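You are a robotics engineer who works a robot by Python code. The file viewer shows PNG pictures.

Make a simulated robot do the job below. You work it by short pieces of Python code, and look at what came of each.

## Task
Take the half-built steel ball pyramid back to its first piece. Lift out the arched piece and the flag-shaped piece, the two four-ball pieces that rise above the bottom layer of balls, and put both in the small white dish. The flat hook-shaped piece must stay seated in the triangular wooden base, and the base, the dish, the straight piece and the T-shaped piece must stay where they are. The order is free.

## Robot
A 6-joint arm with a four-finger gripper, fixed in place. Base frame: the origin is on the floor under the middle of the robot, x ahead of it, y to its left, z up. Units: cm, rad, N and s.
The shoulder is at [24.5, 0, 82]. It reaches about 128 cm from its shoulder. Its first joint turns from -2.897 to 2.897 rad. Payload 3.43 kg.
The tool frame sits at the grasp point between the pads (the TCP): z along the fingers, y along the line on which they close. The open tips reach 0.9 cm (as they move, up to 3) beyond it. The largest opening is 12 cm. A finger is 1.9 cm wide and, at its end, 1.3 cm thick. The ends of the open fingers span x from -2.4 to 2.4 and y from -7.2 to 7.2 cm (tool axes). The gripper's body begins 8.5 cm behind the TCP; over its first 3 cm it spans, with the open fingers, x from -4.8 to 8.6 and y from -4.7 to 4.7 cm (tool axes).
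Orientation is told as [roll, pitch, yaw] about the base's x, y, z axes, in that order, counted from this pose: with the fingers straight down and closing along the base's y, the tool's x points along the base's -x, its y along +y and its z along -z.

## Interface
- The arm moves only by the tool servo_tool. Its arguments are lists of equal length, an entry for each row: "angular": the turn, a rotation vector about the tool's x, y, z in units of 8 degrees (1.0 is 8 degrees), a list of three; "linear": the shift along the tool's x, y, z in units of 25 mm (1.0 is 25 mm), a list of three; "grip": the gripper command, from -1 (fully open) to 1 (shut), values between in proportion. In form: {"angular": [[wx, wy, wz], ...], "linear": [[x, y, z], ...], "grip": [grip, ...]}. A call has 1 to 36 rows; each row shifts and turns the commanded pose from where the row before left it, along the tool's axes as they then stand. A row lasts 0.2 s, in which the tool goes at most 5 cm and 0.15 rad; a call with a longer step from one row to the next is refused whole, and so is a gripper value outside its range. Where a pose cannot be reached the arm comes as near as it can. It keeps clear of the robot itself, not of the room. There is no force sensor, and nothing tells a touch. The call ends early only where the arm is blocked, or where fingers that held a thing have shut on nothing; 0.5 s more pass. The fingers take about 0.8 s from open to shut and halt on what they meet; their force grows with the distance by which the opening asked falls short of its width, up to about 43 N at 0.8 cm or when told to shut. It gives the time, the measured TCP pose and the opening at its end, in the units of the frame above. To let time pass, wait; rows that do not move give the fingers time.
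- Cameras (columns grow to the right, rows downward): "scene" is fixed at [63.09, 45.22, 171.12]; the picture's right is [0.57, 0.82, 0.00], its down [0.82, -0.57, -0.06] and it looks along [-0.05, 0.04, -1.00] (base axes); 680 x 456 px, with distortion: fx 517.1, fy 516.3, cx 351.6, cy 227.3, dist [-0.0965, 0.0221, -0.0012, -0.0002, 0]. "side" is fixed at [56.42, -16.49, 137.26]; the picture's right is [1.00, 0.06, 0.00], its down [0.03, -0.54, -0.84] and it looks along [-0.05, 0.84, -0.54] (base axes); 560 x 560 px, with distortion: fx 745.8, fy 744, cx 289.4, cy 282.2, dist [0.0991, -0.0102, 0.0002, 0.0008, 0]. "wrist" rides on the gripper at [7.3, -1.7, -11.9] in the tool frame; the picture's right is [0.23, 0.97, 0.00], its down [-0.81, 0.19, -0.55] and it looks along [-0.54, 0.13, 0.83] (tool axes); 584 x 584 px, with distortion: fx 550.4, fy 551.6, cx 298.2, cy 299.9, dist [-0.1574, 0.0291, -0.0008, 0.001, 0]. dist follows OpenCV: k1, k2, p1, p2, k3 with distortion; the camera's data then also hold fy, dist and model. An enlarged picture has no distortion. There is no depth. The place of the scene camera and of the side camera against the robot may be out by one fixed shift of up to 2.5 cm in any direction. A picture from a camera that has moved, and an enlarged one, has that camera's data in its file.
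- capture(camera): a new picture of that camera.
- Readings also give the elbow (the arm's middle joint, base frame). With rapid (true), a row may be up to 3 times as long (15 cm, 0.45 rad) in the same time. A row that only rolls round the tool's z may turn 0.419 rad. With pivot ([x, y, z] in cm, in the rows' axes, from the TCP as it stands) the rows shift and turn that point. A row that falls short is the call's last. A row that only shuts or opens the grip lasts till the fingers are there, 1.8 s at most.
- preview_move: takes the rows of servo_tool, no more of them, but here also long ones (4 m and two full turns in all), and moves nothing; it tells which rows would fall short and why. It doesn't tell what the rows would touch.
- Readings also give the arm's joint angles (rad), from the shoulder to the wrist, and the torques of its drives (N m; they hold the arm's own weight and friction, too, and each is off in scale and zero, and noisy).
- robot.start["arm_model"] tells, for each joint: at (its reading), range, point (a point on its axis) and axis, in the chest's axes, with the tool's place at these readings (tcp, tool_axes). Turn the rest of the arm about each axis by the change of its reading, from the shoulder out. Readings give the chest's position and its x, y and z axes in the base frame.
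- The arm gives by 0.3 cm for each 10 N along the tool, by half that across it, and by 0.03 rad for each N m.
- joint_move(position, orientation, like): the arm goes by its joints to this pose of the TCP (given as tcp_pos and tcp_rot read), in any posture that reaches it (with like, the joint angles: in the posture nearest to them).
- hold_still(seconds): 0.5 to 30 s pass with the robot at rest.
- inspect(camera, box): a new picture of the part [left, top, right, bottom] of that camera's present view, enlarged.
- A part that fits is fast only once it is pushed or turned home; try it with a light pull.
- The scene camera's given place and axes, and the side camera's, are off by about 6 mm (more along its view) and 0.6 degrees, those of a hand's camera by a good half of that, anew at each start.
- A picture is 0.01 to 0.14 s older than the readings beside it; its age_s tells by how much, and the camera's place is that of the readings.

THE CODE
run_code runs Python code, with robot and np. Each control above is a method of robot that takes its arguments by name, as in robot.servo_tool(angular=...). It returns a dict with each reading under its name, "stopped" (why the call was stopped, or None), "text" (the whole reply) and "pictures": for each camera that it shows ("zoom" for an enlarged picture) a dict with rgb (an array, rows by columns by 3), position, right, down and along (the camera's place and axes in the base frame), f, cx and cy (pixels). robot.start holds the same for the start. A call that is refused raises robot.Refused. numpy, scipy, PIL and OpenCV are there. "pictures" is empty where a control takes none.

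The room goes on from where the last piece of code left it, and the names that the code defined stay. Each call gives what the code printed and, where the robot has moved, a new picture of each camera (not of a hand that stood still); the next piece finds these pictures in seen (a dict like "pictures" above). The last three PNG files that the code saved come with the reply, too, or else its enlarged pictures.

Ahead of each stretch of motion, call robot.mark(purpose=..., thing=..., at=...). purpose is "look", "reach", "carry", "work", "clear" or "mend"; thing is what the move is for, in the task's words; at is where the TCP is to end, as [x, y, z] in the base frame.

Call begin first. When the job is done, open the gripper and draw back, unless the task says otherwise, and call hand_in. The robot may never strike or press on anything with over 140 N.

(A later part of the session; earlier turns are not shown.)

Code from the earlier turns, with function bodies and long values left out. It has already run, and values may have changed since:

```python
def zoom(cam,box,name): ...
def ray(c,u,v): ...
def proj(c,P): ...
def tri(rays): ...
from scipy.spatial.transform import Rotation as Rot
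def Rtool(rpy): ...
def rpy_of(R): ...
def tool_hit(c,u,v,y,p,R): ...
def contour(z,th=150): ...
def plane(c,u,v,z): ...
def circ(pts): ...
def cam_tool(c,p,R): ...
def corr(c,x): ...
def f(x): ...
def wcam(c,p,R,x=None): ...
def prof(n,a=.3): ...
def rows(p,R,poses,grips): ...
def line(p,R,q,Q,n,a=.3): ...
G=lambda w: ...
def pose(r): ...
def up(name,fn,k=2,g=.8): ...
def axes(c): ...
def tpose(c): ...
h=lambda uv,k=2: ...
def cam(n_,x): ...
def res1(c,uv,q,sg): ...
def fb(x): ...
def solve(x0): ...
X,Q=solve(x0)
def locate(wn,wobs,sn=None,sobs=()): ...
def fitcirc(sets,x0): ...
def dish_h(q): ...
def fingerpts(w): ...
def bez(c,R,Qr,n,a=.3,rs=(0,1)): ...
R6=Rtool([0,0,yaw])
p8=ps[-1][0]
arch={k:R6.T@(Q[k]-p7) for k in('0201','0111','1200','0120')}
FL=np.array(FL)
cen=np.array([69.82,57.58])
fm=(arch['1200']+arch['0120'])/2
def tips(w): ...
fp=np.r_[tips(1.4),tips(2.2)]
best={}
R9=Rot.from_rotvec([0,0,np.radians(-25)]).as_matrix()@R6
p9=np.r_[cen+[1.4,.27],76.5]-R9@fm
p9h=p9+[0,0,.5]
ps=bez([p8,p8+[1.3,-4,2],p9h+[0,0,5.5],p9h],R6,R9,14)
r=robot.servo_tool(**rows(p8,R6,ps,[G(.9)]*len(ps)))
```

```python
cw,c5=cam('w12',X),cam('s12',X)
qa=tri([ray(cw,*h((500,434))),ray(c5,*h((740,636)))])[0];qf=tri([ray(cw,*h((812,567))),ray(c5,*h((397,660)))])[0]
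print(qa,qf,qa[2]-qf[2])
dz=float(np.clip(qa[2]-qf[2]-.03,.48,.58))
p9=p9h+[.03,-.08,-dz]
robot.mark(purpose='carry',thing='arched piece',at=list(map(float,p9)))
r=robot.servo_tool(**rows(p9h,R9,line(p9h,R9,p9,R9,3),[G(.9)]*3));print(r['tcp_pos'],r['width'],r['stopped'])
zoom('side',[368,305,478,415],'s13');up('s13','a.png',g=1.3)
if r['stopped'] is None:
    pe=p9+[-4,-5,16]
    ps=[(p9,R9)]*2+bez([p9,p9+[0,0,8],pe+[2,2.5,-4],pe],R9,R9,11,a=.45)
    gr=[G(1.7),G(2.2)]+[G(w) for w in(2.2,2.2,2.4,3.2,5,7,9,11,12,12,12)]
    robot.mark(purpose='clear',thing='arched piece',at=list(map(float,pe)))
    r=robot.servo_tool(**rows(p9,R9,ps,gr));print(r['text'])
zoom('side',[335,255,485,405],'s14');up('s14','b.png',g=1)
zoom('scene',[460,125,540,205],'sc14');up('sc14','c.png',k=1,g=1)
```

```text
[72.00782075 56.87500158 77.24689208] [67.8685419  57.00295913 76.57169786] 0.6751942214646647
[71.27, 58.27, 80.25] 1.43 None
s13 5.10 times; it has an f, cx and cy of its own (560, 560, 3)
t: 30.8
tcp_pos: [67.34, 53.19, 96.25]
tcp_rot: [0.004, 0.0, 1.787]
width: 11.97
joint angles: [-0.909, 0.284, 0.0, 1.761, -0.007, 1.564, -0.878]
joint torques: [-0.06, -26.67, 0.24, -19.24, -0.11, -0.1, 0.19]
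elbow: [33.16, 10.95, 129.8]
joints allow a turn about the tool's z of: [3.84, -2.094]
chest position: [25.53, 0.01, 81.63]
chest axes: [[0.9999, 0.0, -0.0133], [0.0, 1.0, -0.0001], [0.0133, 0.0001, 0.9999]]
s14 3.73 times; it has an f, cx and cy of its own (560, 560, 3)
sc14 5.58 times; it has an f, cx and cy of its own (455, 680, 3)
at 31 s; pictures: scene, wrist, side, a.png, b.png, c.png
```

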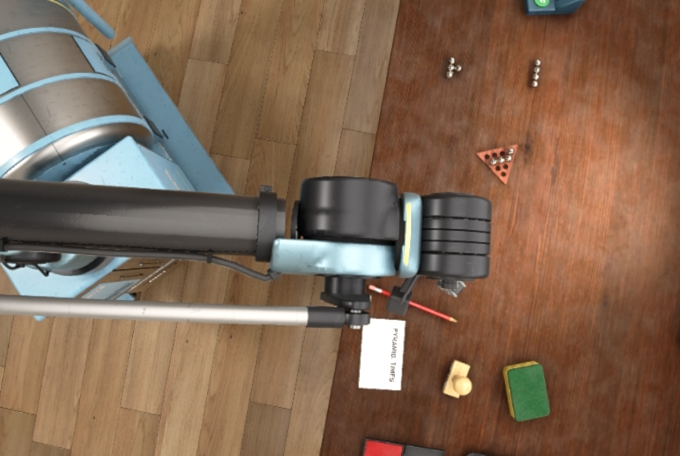

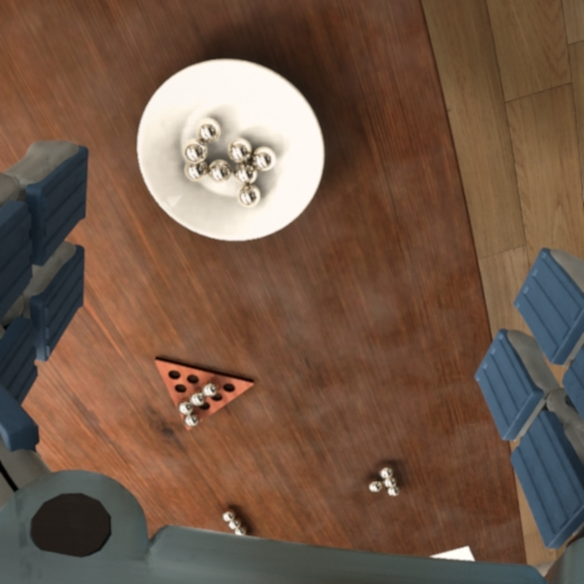

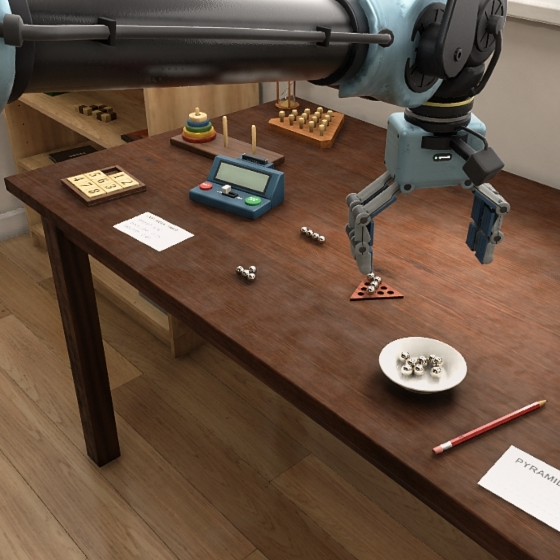

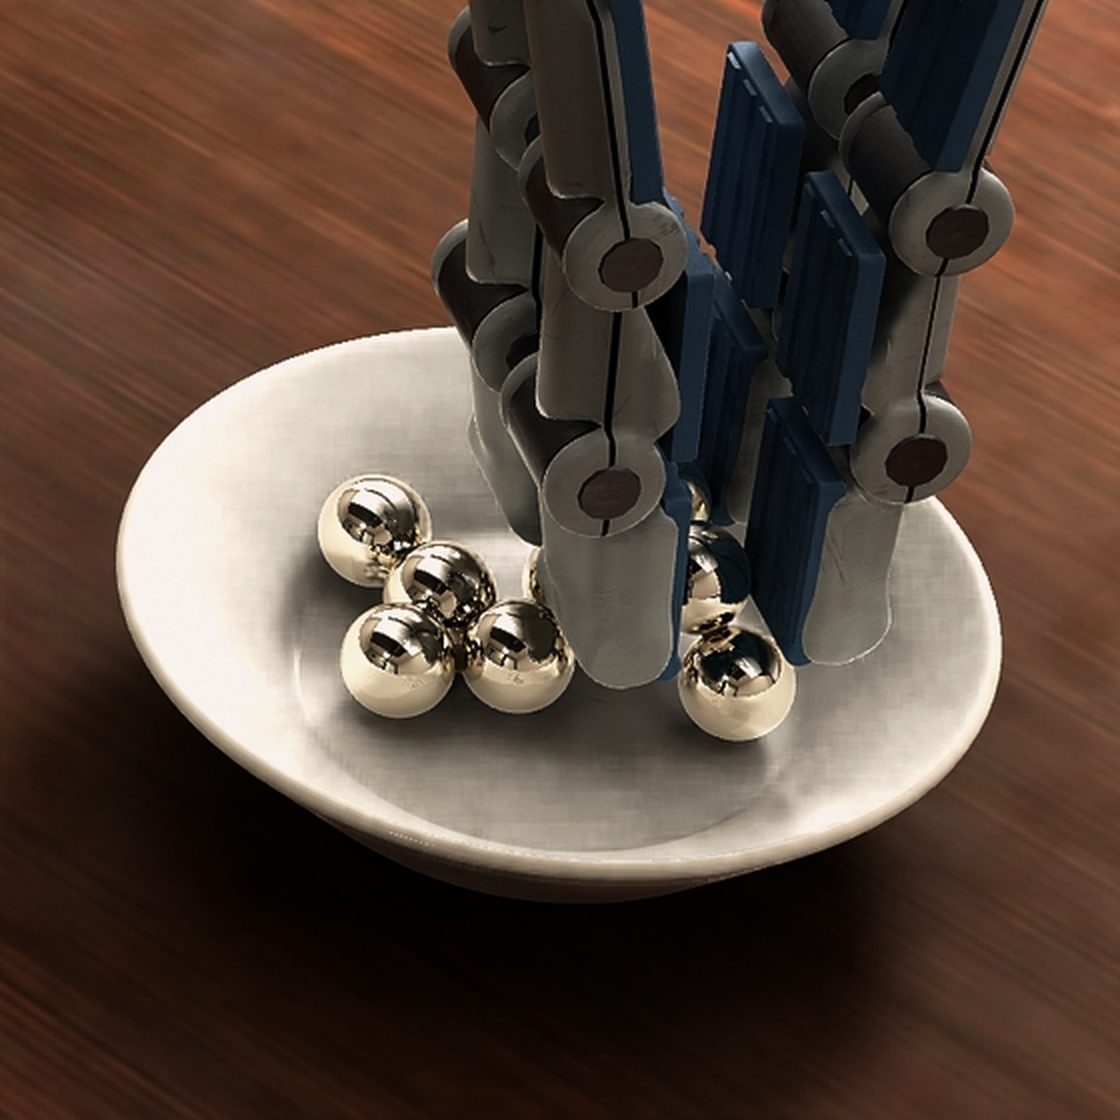

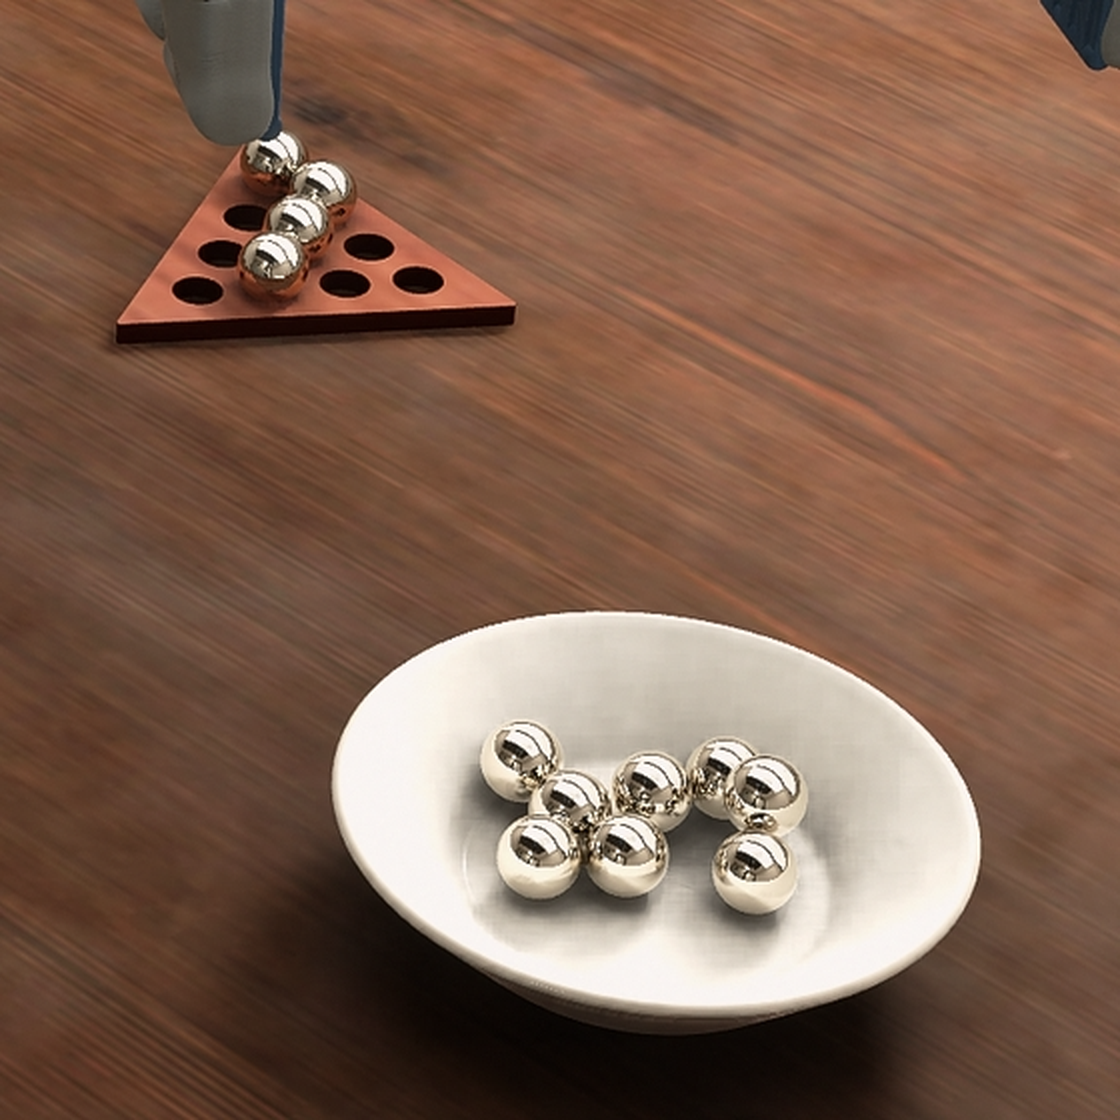

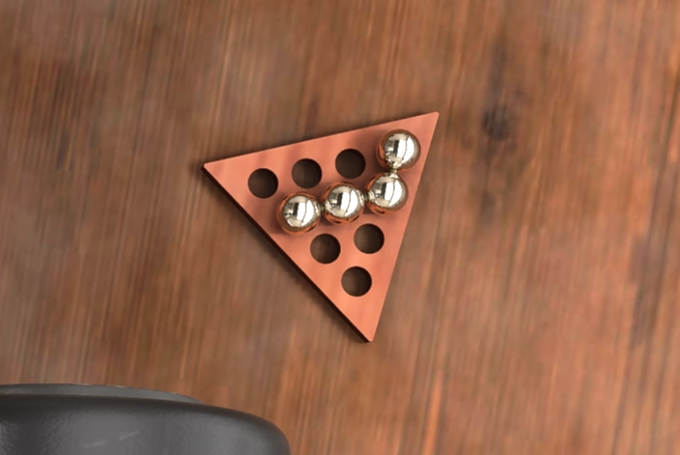

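Request:
hand_in()

```text
Handed in.
```

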